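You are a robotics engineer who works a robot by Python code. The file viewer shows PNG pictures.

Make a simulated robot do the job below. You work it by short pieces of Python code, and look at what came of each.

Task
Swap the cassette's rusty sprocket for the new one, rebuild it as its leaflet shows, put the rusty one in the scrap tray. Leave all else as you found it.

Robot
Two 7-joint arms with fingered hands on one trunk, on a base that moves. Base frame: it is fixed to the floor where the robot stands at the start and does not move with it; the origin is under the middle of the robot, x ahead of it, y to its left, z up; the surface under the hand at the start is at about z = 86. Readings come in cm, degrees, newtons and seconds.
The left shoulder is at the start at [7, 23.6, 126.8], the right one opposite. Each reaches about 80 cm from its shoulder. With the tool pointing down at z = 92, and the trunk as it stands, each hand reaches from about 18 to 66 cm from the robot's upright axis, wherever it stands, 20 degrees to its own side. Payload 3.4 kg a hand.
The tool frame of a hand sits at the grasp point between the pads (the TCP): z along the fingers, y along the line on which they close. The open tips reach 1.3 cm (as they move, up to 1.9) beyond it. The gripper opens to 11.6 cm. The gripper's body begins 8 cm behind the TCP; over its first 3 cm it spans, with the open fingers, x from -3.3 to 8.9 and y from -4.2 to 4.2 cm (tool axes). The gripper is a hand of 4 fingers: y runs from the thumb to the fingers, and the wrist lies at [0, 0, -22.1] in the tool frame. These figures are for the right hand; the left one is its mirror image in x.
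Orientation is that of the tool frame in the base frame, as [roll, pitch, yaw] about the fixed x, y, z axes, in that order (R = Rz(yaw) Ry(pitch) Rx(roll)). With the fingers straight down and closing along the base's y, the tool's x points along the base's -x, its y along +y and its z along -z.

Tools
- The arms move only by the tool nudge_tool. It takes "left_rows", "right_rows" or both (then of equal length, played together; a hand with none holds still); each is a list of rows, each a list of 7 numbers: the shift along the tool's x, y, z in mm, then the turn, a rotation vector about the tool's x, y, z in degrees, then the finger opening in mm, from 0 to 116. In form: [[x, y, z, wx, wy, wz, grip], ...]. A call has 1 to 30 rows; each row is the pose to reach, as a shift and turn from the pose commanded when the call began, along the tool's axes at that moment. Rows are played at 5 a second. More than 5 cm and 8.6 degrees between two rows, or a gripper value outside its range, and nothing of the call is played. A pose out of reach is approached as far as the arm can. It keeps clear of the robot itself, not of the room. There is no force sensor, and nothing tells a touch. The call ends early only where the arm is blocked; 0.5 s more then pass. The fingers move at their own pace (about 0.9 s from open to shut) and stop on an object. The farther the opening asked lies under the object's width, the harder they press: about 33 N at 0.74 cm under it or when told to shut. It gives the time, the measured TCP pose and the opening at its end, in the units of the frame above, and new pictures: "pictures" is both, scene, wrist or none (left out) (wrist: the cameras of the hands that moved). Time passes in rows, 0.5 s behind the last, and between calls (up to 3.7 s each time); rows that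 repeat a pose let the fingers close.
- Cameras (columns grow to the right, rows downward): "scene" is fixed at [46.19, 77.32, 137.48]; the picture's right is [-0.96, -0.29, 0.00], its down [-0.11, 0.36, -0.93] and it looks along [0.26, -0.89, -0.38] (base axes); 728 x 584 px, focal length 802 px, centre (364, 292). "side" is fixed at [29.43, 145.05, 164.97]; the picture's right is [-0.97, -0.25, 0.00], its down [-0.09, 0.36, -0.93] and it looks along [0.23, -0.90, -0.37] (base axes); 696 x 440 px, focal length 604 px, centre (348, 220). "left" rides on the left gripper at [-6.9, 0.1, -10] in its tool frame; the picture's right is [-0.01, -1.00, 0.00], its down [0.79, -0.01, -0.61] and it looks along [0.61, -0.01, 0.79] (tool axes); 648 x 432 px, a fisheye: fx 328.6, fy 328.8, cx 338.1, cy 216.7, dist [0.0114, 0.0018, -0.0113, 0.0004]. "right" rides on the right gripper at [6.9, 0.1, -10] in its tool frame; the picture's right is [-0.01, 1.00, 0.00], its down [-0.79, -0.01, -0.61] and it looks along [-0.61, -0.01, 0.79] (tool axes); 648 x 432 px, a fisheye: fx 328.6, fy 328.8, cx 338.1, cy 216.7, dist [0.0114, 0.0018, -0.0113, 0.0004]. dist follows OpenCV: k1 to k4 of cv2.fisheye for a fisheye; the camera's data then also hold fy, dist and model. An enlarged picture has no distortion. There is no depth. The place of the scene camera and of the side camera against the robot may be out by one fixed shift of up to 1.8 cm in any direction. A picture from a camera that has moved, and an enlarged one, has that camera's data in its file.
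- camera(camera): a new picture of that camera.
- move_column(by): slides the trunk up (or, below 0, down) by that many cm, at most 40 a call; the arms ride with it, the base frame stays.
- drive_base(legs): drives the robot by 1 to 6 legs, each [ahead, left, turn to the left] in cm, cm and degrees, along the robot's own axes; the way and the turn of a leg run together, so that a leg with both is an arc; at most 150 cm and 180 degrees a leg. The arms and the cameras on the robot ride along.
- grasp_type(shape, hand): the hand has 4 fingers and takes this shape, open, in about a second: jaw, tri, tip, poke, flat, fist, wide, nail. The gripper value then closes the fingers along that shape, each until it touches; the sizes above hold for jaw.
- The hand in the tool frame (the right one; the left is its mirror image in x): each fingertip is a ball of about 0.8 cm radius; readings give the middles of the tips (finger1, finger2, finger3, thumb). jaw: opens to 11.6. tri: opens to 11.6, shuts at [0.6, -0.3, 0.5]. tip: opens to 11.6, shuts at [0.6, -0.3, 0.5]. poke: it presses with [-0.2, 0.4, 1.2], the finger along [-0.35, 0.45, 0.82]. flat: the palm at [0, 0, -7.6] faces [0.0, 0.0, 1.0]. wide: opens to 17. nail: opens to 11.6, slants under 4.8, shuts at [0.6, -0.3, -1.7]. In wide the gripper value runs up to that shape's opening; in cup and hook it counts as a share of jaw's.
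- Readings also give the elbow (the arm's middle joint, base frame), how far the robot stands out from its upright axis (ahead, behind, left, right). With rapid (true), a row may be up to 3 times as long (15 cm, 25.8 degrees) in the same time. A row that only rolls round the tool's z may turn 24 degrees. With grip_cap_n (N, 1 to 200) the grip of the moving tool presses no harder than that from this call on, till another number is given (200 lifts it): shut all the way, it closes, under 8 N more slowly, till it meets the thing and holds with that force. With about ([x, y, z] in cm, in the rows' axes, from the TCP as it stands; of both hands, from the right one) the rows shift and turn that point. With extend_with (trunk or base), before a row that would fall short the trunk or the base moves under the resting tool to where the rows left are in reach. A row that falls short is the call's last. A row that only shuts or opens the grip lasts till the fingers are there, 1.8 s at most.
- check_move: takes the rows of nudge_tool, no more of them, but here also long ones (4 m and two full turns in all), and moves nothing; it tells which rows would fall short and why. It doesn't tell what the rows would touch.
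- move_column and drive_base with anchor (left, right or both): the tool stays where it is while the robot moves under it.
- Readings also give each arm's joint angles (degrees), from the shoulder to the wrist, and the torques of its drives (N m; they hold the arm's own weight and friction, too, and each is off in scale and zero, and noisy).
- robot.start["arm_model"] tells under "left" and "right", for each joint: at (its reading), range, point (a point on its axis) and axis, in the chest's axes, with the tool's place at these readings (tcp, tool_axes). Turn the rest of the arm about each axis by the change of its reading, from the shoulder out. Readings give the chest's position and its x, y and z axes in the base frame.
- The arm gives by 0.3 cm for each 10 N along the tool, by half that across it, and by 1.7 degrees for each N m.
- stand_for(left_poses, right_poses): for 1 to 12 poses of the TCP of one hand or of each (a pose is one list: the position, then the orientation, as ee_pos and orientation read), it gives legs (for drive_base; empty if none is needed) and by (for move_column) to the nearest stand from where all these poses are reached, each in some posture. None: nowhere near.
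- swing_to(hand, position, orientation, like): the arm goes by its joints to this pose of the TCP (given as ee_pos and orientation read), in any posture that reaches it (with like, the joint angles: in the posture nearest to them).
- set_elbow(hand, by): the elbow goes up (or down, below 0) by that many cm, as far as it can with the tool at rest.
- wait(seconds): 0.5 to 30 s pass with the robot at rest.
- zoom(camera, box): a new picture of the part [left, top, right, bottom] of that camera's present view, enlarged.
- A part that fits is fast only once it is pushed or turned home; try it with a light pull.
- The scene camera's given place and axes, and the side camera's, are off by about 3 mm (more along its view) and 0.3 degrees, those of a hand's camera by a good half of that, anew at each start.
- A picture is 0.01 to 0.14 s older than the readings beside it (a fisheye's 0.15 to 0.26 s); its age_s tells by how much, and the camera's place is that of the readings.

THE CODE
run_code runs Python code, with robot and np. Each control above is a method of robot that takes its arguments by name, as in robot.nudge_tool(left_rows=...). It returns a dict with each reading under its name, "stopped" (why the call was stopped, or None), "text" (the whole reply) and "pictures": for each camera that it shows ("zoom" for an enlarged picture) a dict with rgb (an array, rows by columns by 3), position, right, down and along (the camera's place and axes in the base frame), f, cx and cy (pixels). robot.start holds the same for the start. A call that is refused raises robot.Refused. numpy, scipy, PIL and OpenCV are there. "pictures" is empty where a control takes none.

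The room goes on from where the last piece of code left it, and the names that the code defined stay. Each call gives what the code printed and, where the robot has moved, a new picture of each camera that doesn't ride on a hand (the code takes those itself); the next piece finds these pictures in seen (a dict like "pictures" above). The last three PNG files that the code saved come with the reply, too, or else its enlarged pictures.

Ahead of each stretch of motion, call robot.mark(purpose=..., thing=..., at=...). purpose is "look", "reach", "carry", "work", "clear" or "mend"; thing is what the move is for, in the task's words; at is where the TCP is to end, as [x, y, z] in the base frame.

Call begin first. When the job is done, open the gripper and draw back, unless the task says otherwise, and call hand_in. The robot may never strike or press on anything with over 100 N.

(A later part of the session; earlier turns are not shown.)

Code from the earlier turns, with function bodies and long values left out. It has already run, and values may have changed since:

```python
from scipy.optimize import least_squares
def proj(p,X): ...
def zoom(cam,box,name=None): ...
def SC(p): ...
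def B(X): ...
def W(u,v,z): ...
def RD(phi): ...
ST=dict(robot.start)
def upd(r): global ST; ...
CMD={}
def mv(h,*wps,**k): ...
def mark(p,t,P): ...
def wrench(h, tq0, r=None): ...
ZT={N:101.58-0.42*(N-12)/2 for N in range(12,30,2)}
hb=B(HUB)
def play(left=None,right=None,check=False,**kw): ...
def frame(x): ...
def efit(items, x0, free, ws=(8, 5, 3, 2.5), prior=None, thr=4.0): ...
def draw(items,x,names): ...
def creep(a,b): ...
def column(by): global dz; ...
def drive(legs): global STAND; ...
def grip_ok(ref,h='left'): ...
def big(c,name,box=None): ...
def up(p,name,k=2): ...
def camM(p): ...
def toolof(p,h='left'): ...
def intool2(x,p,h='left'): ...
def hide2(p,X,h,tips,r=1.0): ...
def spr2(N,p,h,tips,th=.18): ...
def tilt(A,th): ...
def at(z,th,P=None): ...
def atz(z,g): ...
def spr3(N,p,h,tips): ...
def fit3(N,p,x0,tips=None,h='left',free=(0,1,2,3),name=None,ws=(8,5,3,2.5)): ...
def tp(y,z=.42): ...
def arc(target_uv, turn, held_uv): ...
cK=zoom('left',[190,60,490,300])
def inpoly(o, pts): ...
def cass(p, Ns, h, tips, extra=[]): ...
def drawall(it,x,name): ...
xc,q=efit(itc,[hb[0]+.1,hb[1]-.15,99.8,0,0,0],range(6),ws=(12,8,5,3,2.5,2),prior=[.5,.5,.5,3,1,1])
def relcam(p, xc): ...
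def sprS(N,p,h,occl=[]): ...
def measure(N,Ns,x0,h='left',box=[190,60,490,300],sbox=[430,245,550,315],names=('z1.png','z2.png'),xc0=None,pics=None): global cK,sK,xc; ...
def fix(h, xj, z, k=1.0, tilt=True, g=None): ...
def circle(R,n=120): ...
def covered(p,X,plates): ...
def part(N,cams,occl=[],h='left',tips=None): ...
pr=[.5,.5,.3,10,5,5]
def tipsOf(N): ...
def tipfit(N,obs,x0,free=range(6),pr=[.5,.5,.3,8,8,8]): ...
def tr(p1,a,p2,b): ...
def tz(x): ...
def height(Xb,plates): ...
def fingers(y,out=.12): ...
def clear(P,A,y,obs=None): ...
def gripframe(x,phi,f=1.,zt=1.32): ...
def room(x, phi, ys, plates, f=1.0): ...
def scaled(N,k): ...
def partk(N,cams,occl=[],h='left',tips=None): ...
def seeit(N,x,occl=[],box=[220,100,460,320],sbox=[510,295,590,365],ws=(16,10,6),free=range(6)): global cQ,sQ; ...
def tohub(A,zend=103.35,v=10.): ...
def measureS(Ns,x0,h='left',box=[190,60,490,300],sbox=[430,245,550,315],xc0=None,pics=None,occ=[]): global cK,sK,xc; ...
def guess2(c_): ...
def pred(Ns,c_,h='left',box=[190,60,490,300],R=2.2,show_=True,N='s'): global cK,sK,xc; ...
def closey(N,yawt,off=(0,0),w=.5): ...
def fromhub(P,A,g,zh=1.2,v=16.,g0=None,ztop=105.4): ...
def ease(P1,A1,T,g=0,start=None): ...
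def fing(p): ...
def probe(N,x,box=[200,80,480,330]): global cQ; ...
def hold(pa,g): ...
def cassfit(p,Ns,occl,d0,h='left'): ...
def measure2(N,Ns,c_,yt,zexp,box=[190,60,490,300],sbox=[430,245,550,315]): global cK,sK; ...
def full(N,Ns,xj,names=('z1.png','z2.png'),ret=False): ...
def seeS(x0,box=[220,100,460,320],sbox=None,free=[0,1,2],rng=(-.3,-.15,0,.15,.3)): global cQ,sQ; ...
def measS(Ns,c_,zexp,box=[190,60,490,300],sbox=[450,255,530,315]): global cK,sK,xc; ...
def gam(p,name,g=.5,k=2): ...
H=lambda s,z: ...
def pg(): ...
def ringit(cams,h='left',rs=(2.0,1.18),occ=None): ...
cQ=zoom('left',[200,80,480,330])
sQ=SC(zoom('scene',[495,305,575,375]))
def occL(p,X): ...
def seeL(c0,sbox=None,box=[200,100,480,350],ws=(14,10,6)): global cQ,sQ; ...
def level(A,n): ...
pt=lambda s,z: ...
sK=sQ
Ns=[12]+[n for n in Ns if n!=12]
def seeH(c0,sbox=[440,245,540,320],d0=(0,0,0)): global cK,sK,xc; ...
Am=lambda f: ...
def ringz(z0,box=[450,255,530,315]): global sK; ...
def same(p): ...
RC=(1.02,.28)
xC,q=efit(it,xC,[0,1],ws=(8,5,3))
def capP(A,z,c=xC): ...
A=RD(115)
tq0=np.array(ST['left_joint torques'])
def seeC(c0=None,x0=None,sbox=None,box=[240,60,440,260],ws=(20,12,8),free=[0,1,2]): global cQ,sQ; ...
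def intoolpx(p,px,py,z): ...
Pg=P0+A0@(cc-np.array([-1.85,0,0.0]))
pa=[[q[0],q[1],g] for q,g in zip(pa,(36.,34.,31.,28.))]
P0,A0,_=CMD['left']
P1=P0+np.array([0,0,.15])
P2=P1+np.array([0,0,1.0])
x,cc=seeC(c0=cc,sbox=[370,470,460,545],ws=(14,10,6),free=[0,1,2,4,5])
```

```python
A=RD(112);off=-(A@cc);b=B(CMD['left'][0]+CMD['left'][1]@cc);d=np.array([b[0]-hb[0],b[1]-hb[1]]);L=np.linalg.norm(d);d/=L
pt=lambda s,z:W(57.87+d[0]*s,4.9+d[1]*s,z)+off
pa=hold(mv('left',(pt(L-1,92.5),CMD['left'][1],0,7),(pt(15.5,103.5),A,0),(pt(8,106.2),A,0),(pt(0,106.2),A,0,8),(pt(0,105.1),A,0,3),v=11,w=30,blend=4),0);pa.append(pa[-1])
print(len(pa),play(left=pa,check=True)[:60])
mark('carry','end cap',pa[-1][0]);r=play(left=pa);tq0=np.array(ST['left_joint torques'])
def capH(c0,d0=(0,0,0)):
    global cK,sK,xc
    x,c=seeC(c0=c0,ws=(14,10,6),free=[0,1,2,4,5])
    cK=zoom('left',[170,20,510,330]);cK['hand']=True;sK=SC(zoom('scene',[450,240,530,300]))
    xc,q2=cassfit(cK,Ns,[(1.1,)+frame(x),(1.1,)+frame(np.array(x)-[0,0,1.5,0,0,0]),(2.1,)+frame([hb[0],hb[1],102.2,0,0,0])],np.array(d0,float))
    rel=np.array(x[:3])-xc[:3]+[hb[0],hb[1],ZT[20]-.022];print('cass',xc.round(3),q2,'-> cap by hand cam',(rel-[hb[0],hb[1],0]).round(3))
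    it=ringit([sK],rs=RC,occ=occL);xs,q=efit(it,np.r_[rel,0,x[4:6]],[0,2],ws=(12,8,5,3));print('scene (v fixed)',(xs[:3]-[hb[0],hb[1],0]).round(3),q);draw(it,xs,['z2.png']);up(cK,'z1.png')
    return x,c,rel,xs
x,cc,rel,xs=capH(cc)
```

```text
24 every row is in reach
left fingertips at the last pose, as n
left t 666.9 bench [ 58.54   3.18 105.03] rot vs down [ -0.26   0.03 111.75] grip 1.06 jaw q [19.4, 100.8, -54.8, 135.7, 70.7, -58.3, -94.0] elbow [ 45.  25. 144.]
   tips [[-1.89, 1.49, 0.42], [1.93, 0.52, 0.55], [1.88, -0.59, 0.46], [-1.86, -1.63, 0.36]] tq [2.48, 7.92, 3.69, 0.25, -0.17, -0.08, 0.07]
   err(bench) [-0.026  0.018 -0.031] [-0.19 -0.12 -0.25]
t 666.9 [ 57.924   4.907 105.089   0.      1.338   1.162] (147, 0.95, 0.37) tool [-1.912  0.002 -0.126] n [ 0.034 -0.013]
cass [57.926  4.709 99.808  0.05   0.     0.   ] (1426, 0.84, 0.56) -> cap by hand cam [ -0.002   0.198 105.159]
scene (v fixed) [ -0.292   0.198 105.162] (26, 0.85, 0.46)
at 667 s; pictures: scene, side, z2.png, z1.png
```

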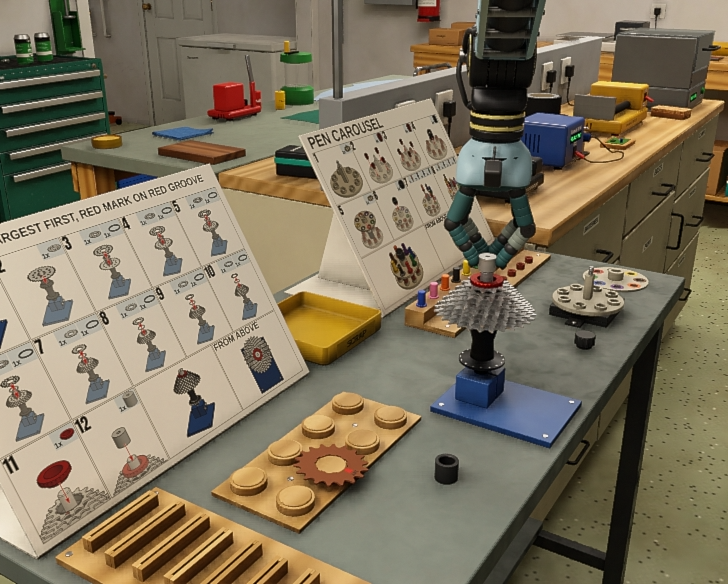

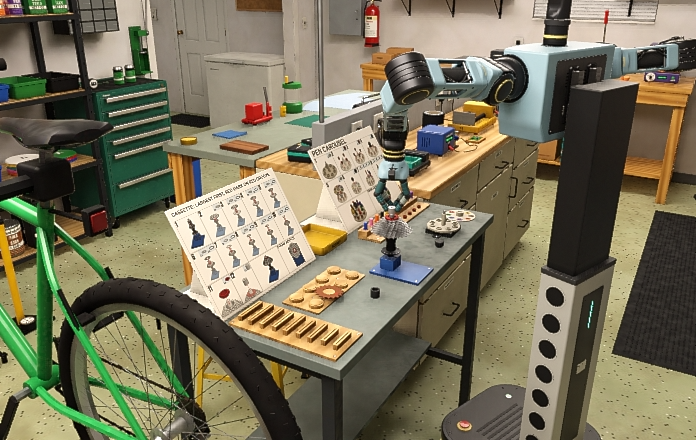

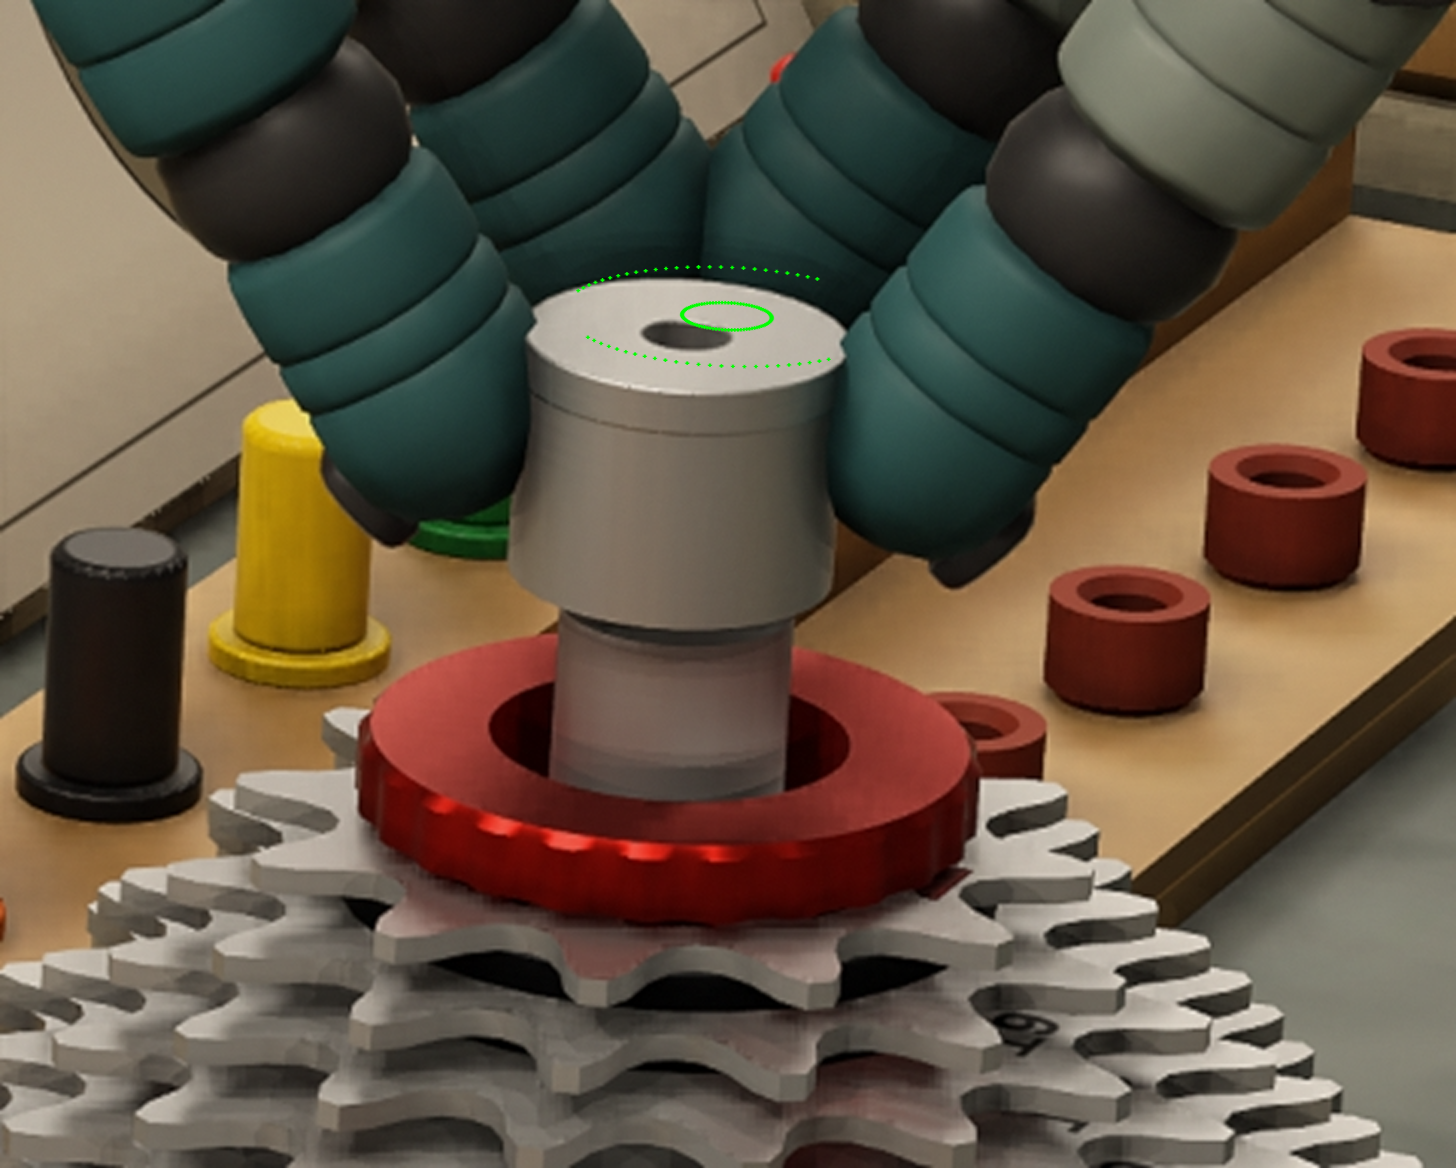

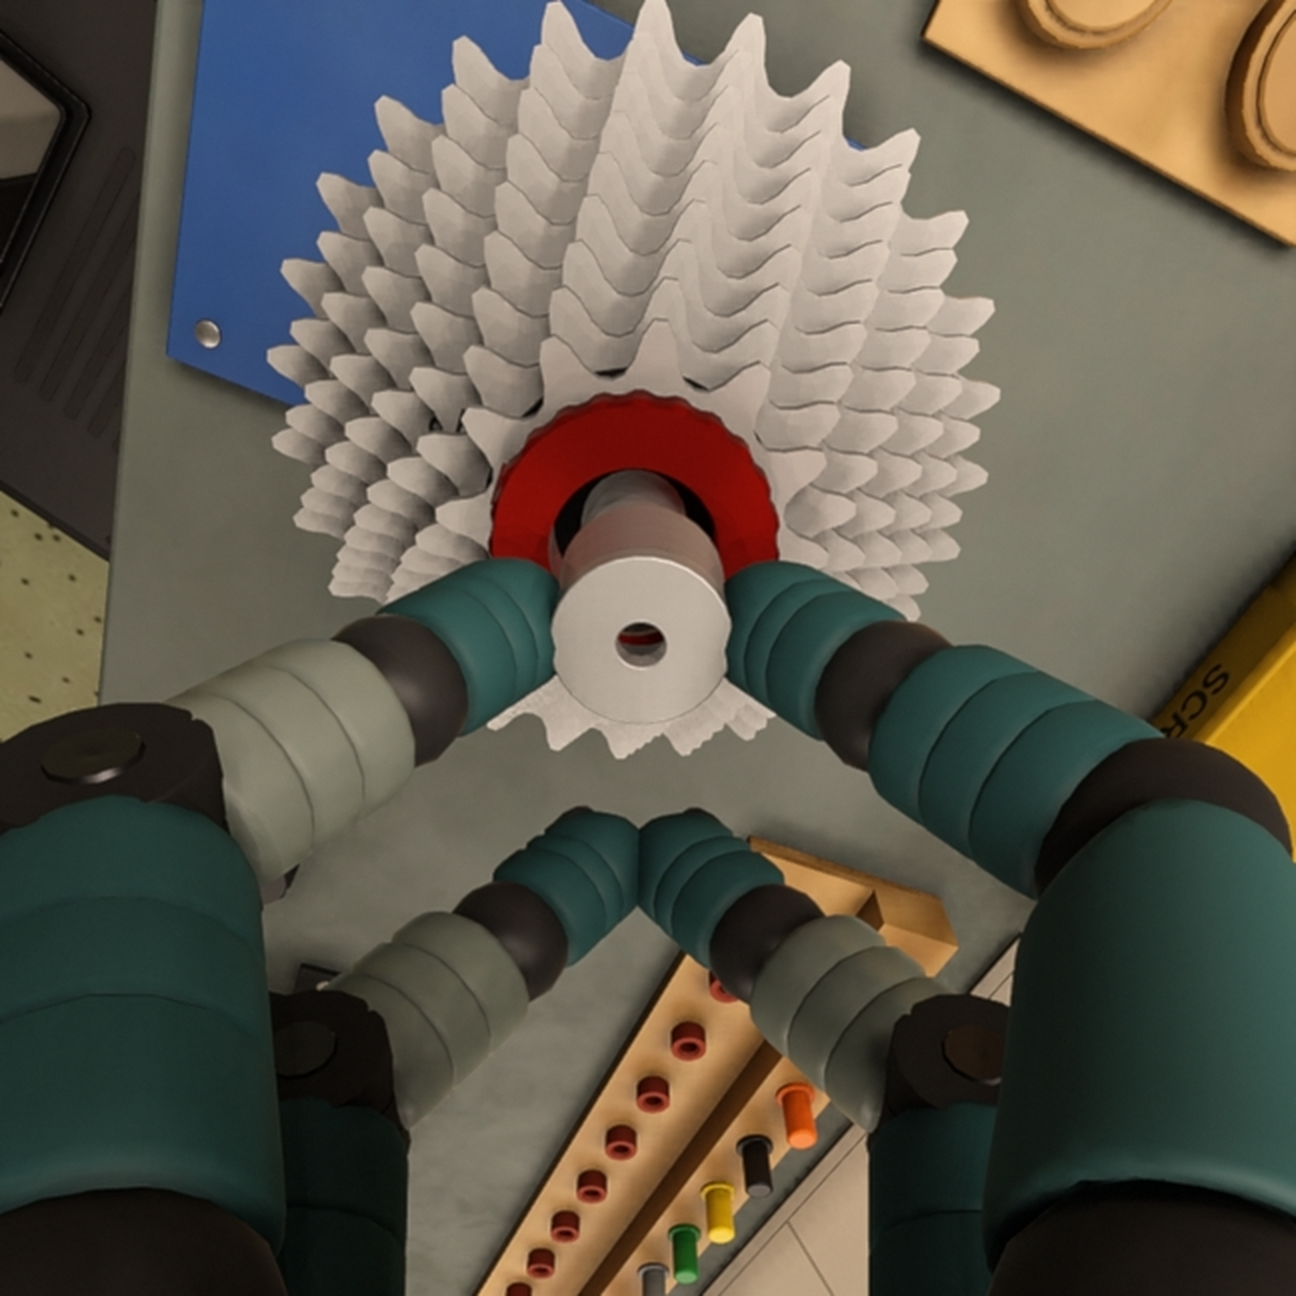

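```python
def capJ(x0):
    sh_=W(*(np.array([hb[0],hb[1],ZT[20]-.022])))-W(*xc[:3]);cJ=dict(cQ);cJ['position']=np.array(cQ['position'])+sh_
    it=ringit([cJ,sK],rs=RC,occ=occL);x,q=efit(it,x0,[0,1,2],ws=(8,6));x,q=efit(it,x,[0,1,2,4,5],ws=(5,4,3),prior=[.5,.5,.5,3,8,8])
    C,Am=frame(x);print('top',(x-[hb[0],hb[1],0,0,0,0]).round(3),q,'mouth',(B(C-1.55*Am[:,2])-[hb[0],hb[1],0]).round(3));draw(it,x,['z1.png','z2.png']);return x
sh_=W(*(np.array([hb[0],hb[1],ZT[20]-.022])))-W(*xc[:3]);cJ=dict(cK);cJ['position']=np.array(cK['position'])+sh_
f=lambda y:np.r_[(proj(sK,W(*y)[None])[0]-[343.5,167.5])/7301*80,(proj(cJ,W(*y)[None])[0]-[320,322])/cK['f']*11]
s=least_squares(f,[hb[0],hb[1],105.1]);print(s.x-[hb[0],hb[1],0],s.fun)
xJ=capJ(np.r_[s.x,0,0,0])
```

```text
[  0.018   0.102 104.945] [-0.009 -0.001 -0.008  0.   ]
top [  0.034   0.092 104.932   0.     -1.084  -0.333] (268, 0.79, 0.48) mouth [  0.043   0.063 103.382]
at 667 s; pictures: z1.png, z2.png
```

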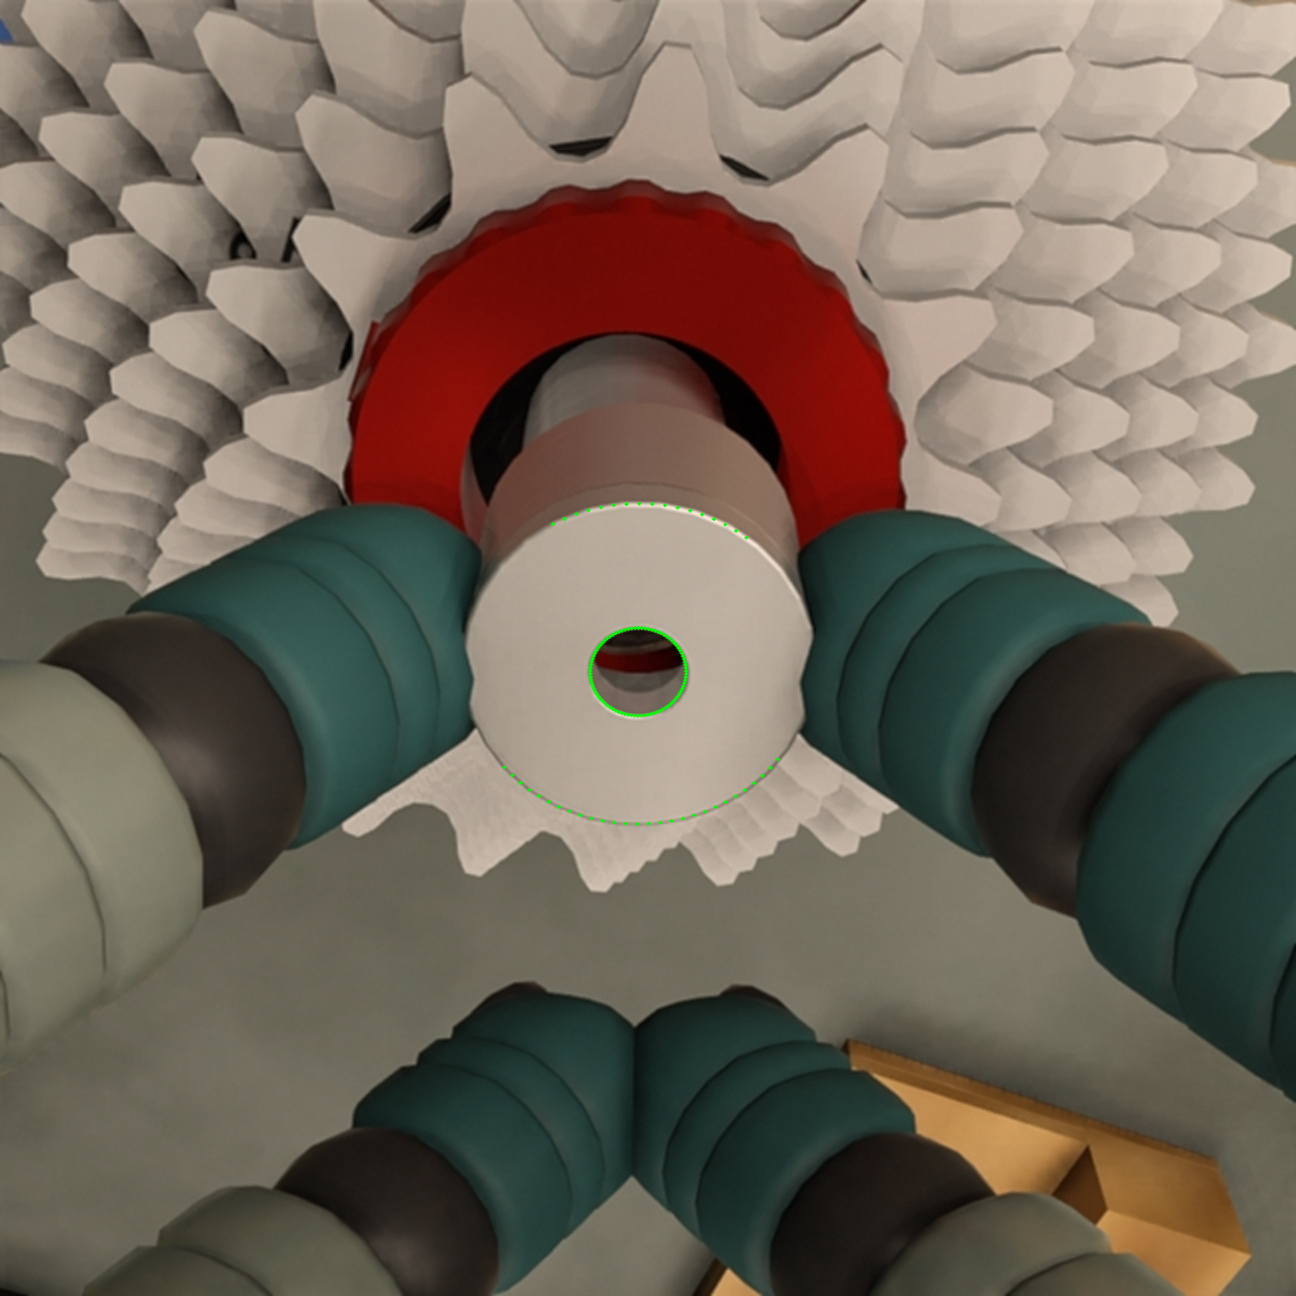

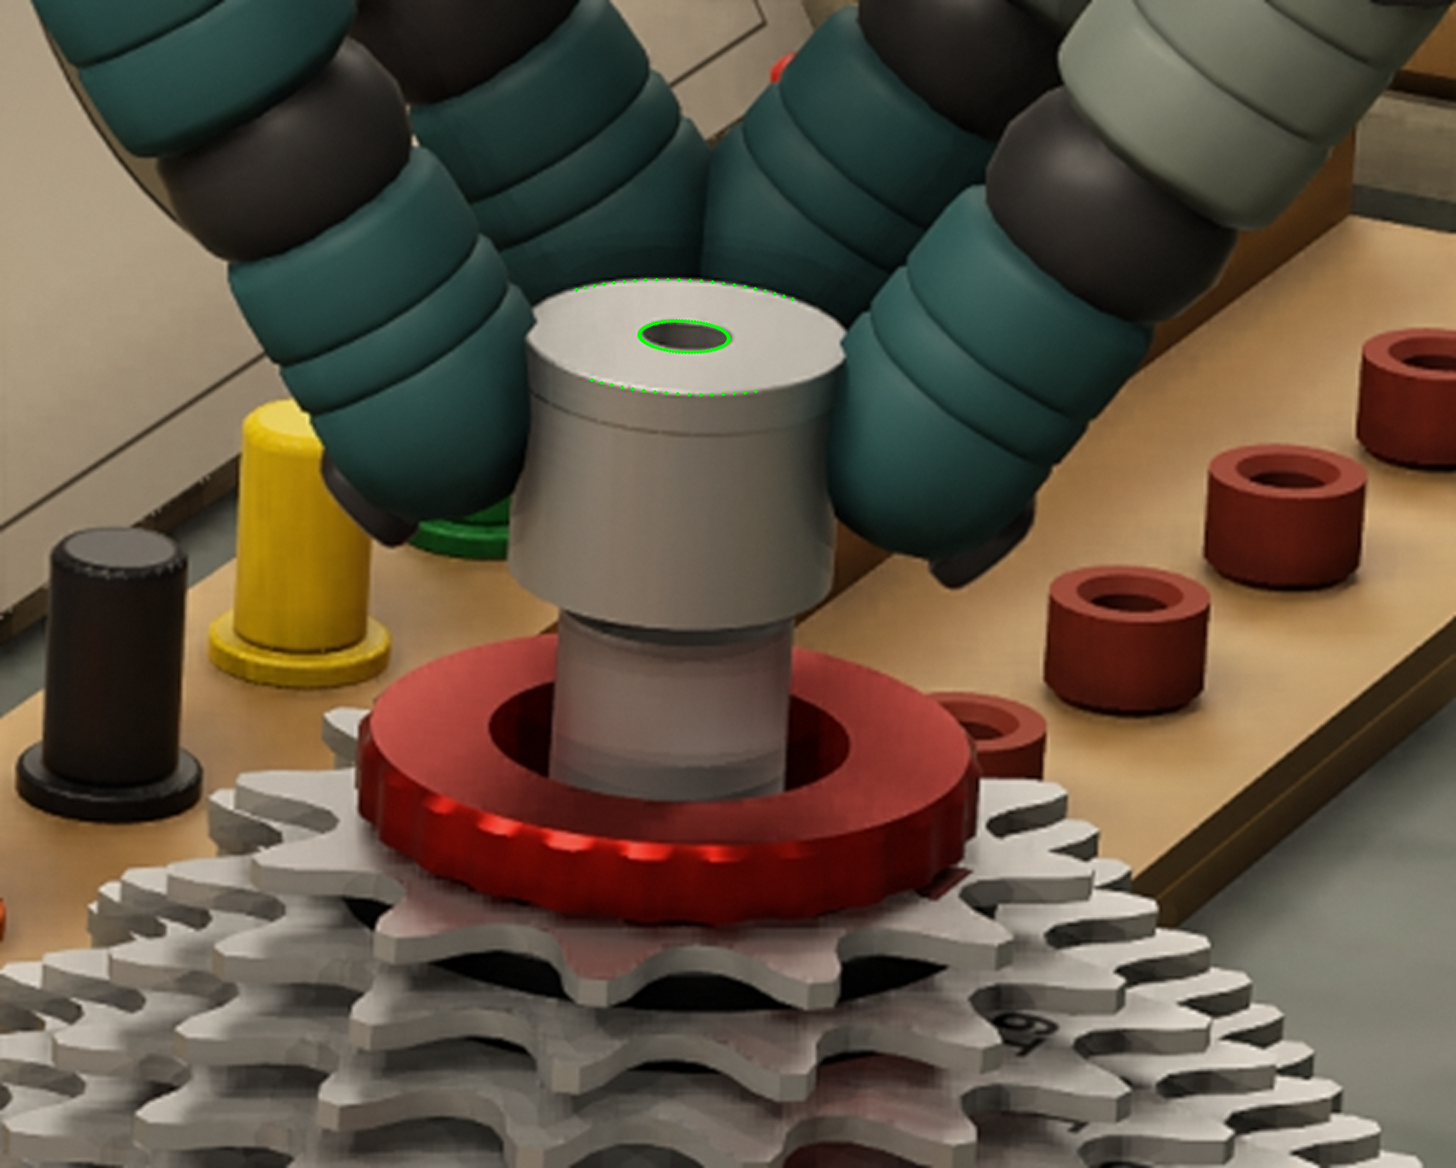

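```python
P0,A0,_=CMD['left'];dW=lambda a,b,c:W(a,b,c)-W(0,0,0)
P1=P0+dW(-.04,-.08,-.03);P2=P1+dW(0,0,-.75);mark('carry','end cap',P2)
pa=[[P1,A0,0.],[P1,A0,0.]]+ease(P2,A0,1.0,0,start=[P1,A0,0]);pa.append(pa[-1])
r=play(left=pa);print(wrench('left',tq0))
def capM(z,c0):
    global cK,sK,xc,cQ
    x,c=seeC(c0=c0,ws=(14,10,6),free=[0,1,2,4,5])
    cK=zoom('left',[170,20,510,330]);cK['hand']=True;sK=SC(zoom('scene',[450,240,530,300]))
    xc,q2=cassfit(cK,Ns,[(1.1,)+frame(x),(1.1,)+frame(np.array(x)-[0,0,1.5,0,0,0]),(2.1,)+frame([hb[0],hb[1],102.2,0,0,0])],np.zeros(3))
    it=ringit([sK],rs=RC,occ=occL);best=None
    for dz_ in np.arange(-.3,.5,.1):
        xs,q=efit(it,[hb[0],hb[1],z+dz_,0,0,0],[0,2],ws=(8,5,3))
        if best is None or q[0]*q[1]>best[1][0]*best[1][1]: best=(xs,q)
    print('scene',(best[0][:3]-[hb[0],hb[1],0]).round(3),best[1]);return capJ(best[0]),c
xJ,cc=capM(104.15,cc)
```

```text
left t 668.6 bench [ 58.53    3.104 104.2  ] rot vs down [ -0.26   0.03 111.75] grip 1.06 jaw q [18.7, 99.5, -55.3, 134.8, 69.2, -58.1, -93.6] elbow [ 45.  25. 143.]
   tips [[-1.89, 1.49, 0.42], [1.93, 0.52, 0.55], [1.88, -0.59, 0.46], [-1.86, -1.63, 0.36]] tq [2.68, 7.82, 3.86, -0.45, -0.18, -0.21, -0.04]
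   err(bench) [ 0.004  0.022 -0.081] [-0.19 -0.12 -0.25]
[ 0.76  0.88 -0.23 -0.09  0.19 -0.09]
t 668.6 [ 57.888   4.833 104.344   0.      1.485   1.257] (142, 0.96, 0.29) tool [-1.918  0.001 -0.133] n [ 0.038 -0.01 ]
scene [  0.001   0.    104.161] (131, 0.72, 0.35)
top [  0.008   0.011 104.16    0.     -0.926  -0.437] (272, 0.83, 0.45) mouth [  0.019  -0.014 102.61 ]
at 669 s; pictures: scene, side, z1.png, z2.png
```

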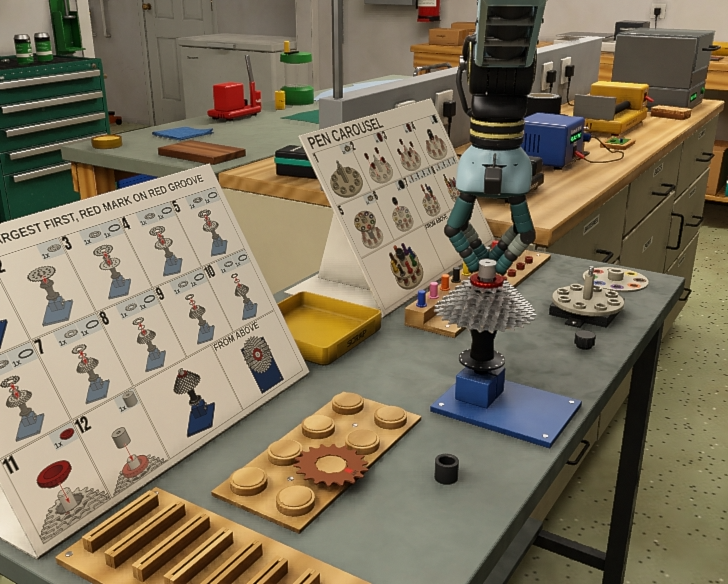

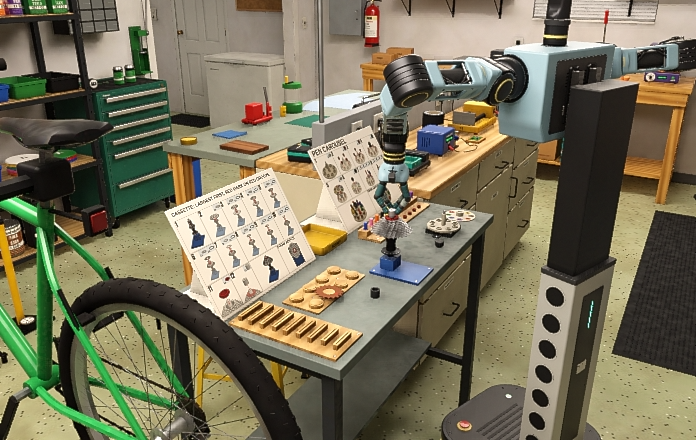

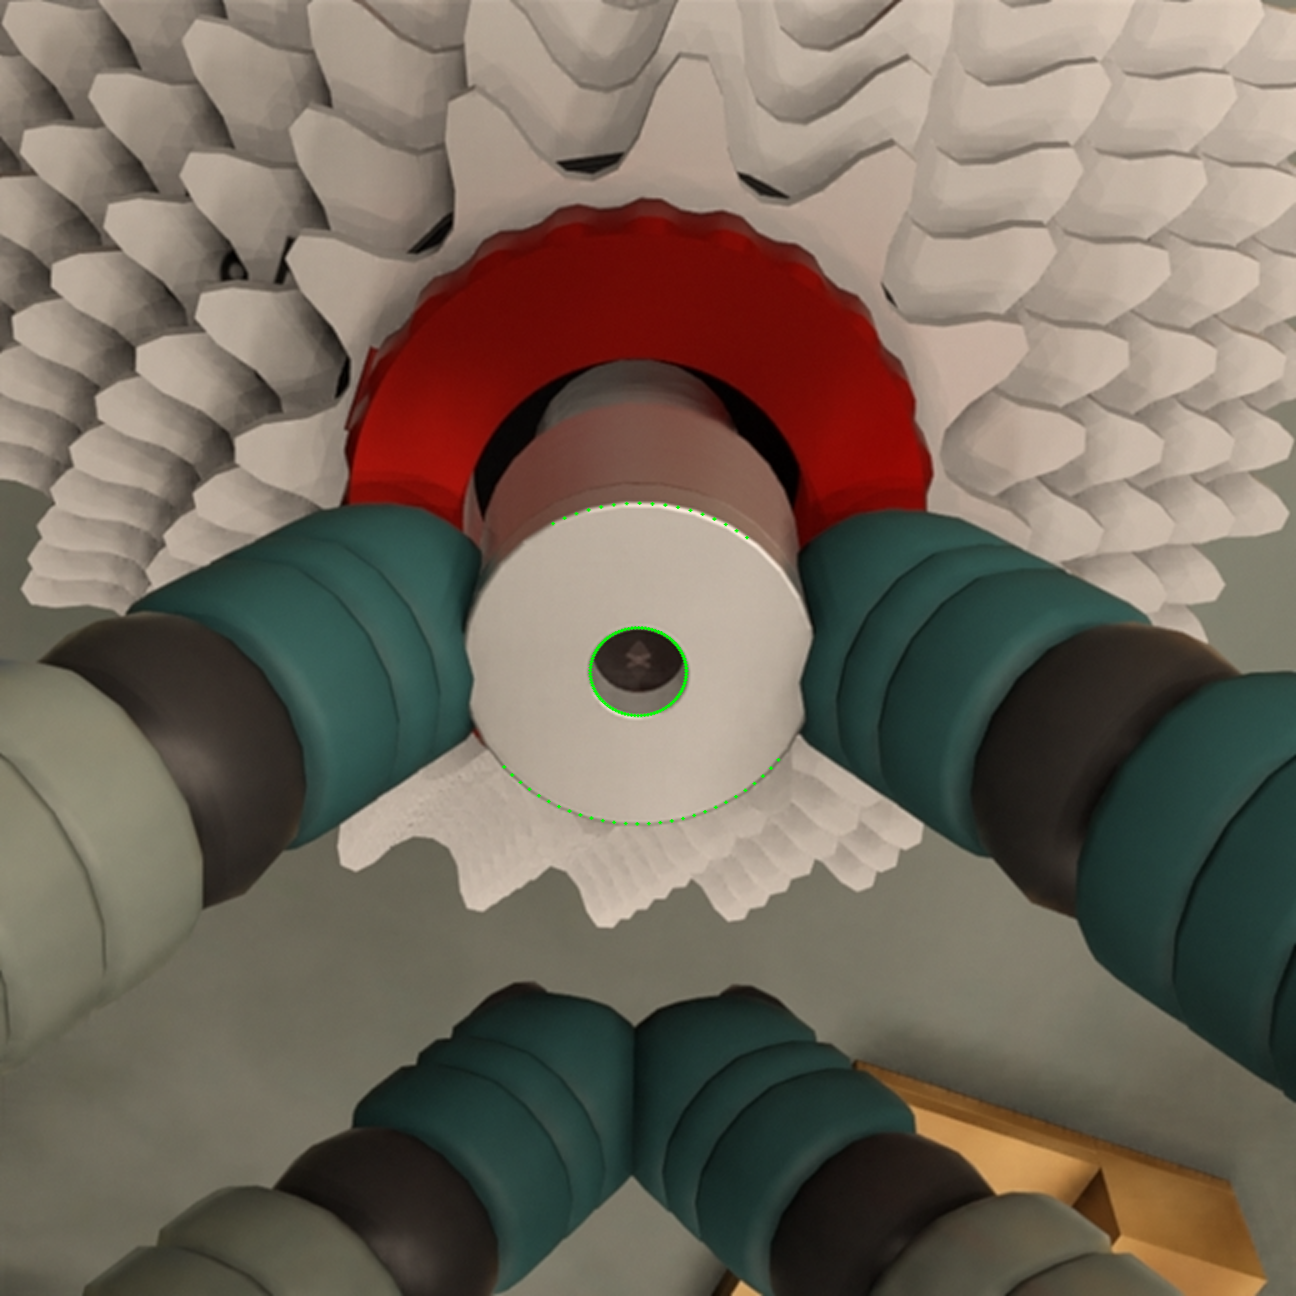

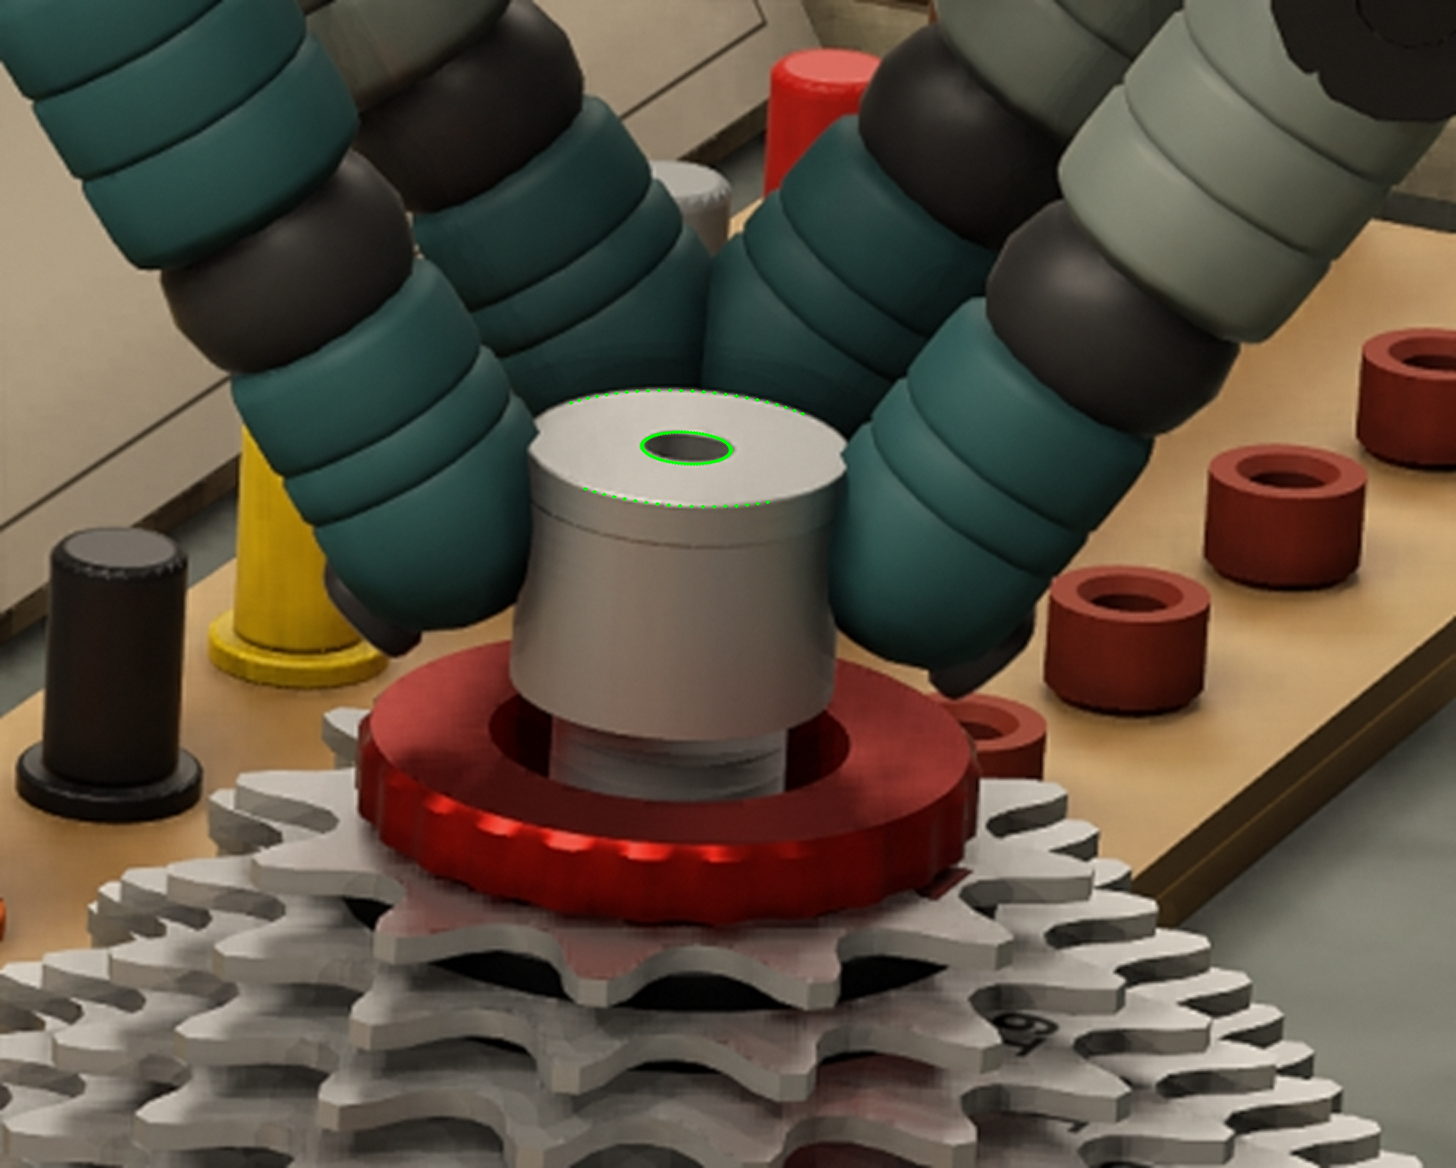

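```python
P0,A0,_=CMD['left'];P2=P0+dW(0,0,-.75);mark('work','end cap',P2)
pa=ease(P2,A0,1.0,0);pa.append(pa[-1]);r=play(left=pa);print(wrench('left',tq0))
xJ,cc=capM(103.55,cc)
```

```text
left t 669.9 bench [ 58.41   3.05 103.74] rot vs down [ -0.07  -0.1  111.75] grip 1.09 jaw q [18.3, 98.2, -55.4, 134.0, 68.2, -58.4, -93.4] elbow [ 45.  25. 142.]
   tips [[-1.89, 1.49, 0.42], [1.93, 0.52, 0.55], [1.88, -0.59, 0.46], [-1.86, -1.63, 0.36]] tq [2.67, 6.44, 3.23, 0.06, -0.19, 0.25, -0.04]
   err(bench) [-0.116 -0.032  0.209] [ 0.01 -0.1  -0.25]
[ 1.83 -1.36 -4.18  0.02  0.13 -0.1 ]
t 669.9 [ 57.857   4.706 103.884   0.      1.121   1.26 ] (141, 1.0, 0.25) tool [-1.909 -0.041 -0.135] n [ 0.028 -0.012]
scene [  0.004   0.    103.66 ] (129, 0.8, 0.28)
top [  0.018  -0.008 103.652   0.     -1.099   0.201] (267, 0.93, 0.26) mouth [  0.013  -0.038 102.102]
at 670 s; pictures: scene, side, z1.png, z2.png
```

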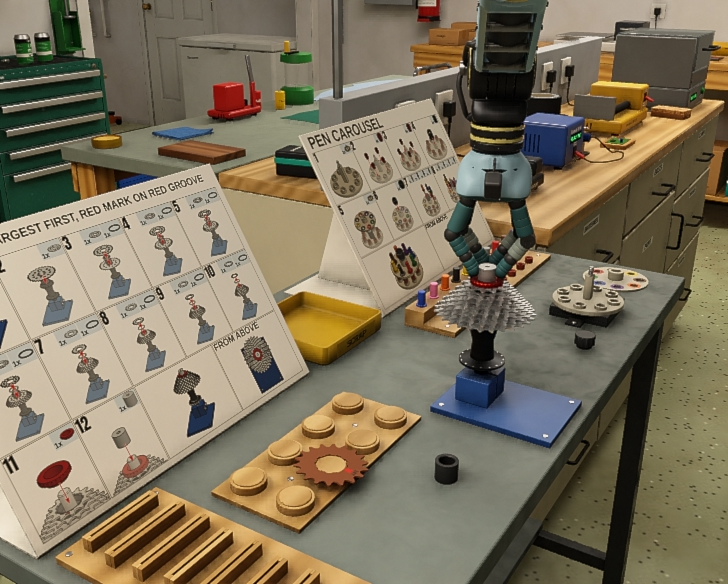

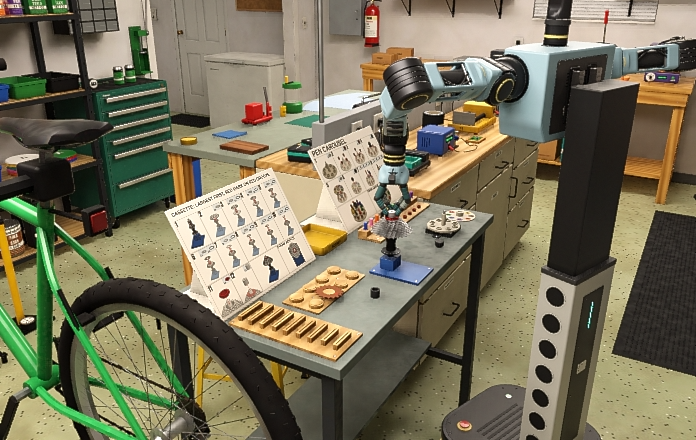

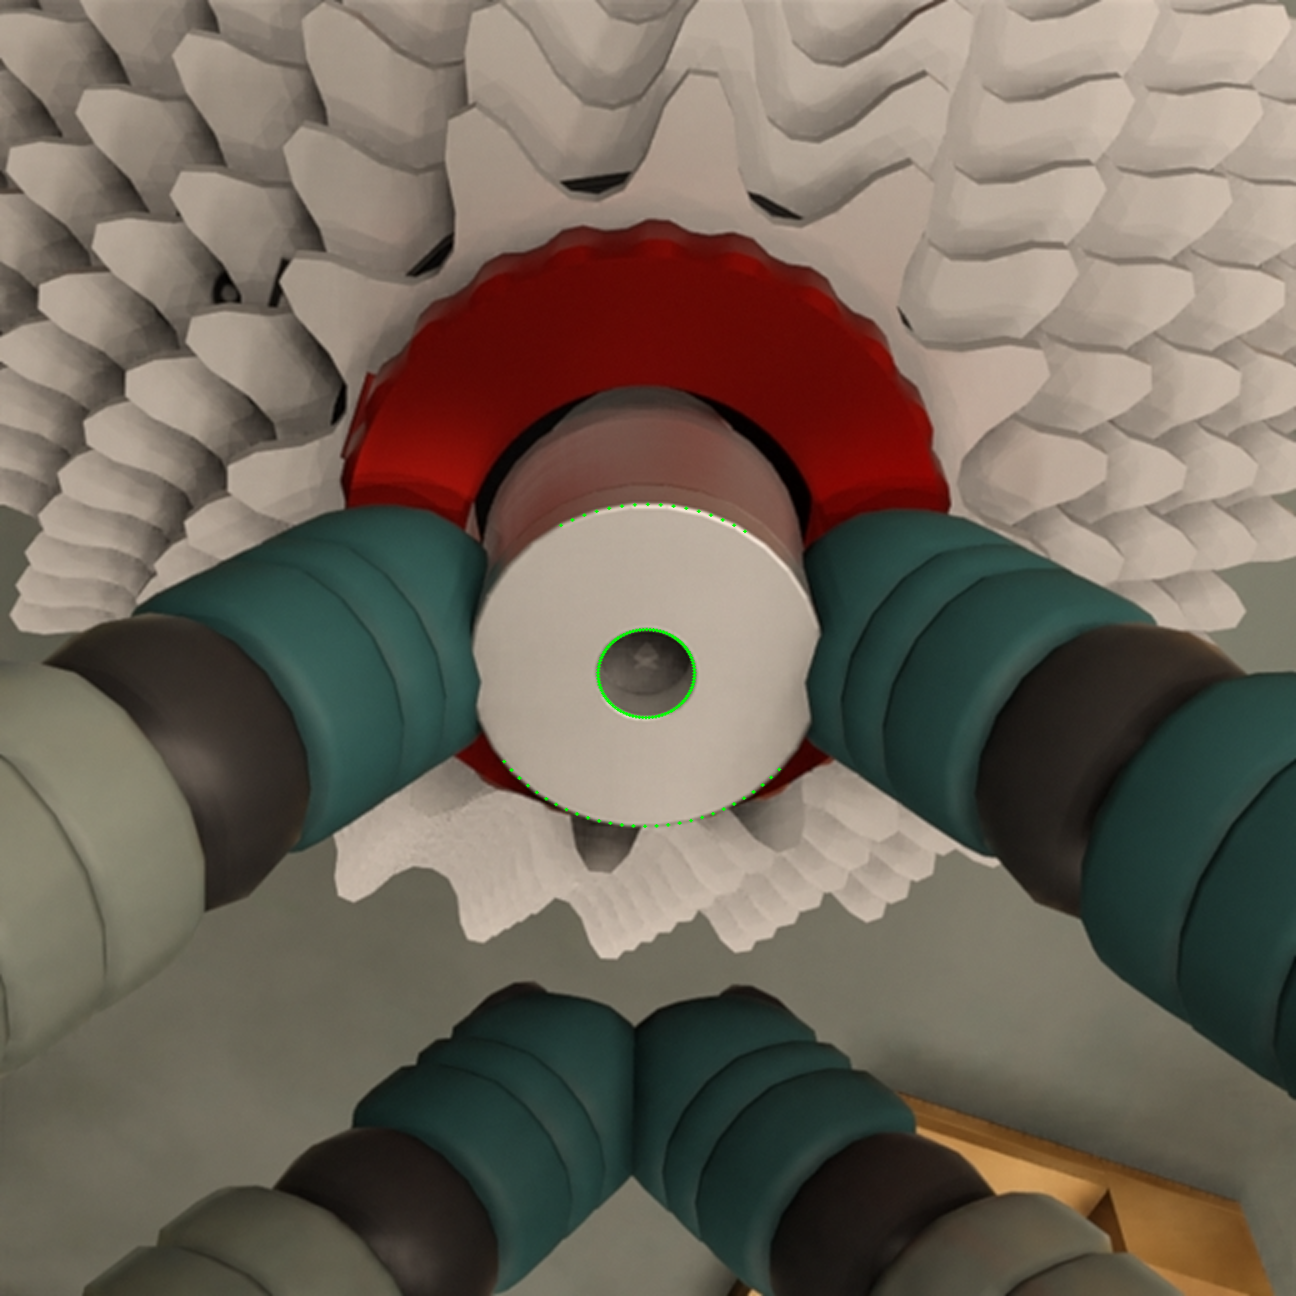

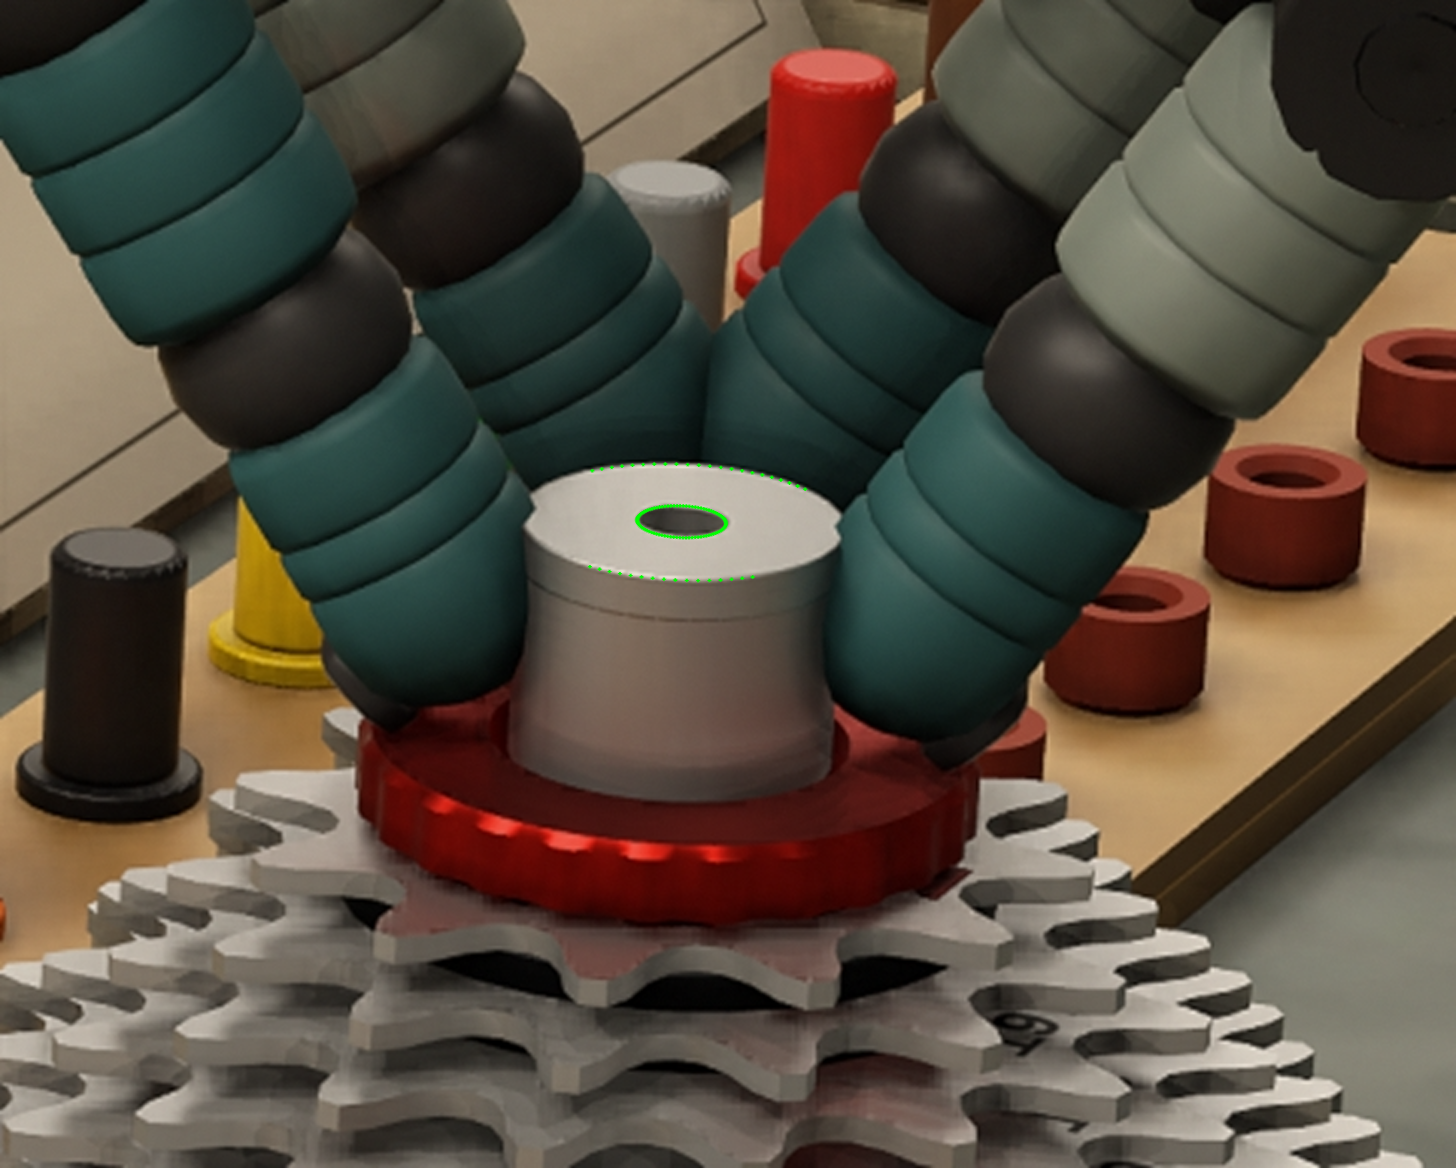

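```python
P0,A0,_=CMD['left'];u=np.array([0,0,1.])
pa=[[P0+.2*u,A0,24.],[P0+.3*u,A0,28.],[P0+.35*u,A0,28.]];pa+=hold(ease(P0+2.2*u,A0,.6,28,start=pa[-1]),28)
mark('clear','end cap',pa[-1][0]);r=play(left=pa,grip_cap_n=20);tq0=np.array(ST['left_joint torques'])
def capS(z=103.55):
    global sK
    sK=SC(zoom('scene',[450,240,530,300]));it=ringit([sK],rs=RC,occ=occL);best=None
    for dz_ in np.arange(-.2,.3,.1):
        xs,q=efit(it,[hb[0],hb[1],z+dz_,0,0,0],[0,2],ws=(8,5,3))
        if best is None or q[0]*q[1]>best[1][0]*best[1][1]: best=(xs,q)
    print('scene',(best[0][:3]-[hb[0],hb[1],0]).round(3),best[1]);draw(it,best[0],['z2.png']);return best[0]
xs=capS()
```

```text
left t 671.9 bench [ 58.482   3.018 105.74 ] rot vs down [ -0.33  -0.06 111.65] grip 2.75 jaw q [19.7, 101.6, -54.1, 136.5, 71.7, -58.7, -94.1] elbow [ 45.  25. 144.]
   tips [[-1.99, 2.16, 0.52], [1.88, 2.2, 0.49], [1.89, -2.15, 0.53], [-1.9, -2.31, 0.41]] tq [3.14, 8.64, 4.21, -0.62, -0.05, -0.2, -0.02]
   err(bench) [-0.045 -0.064  0.009] [-0.18 -0.22 -0.35]
scene [  0.019   0.    103.486] (180, 0.87, 0.29)
at 672 s; pictures: scene, side, z2.png
```

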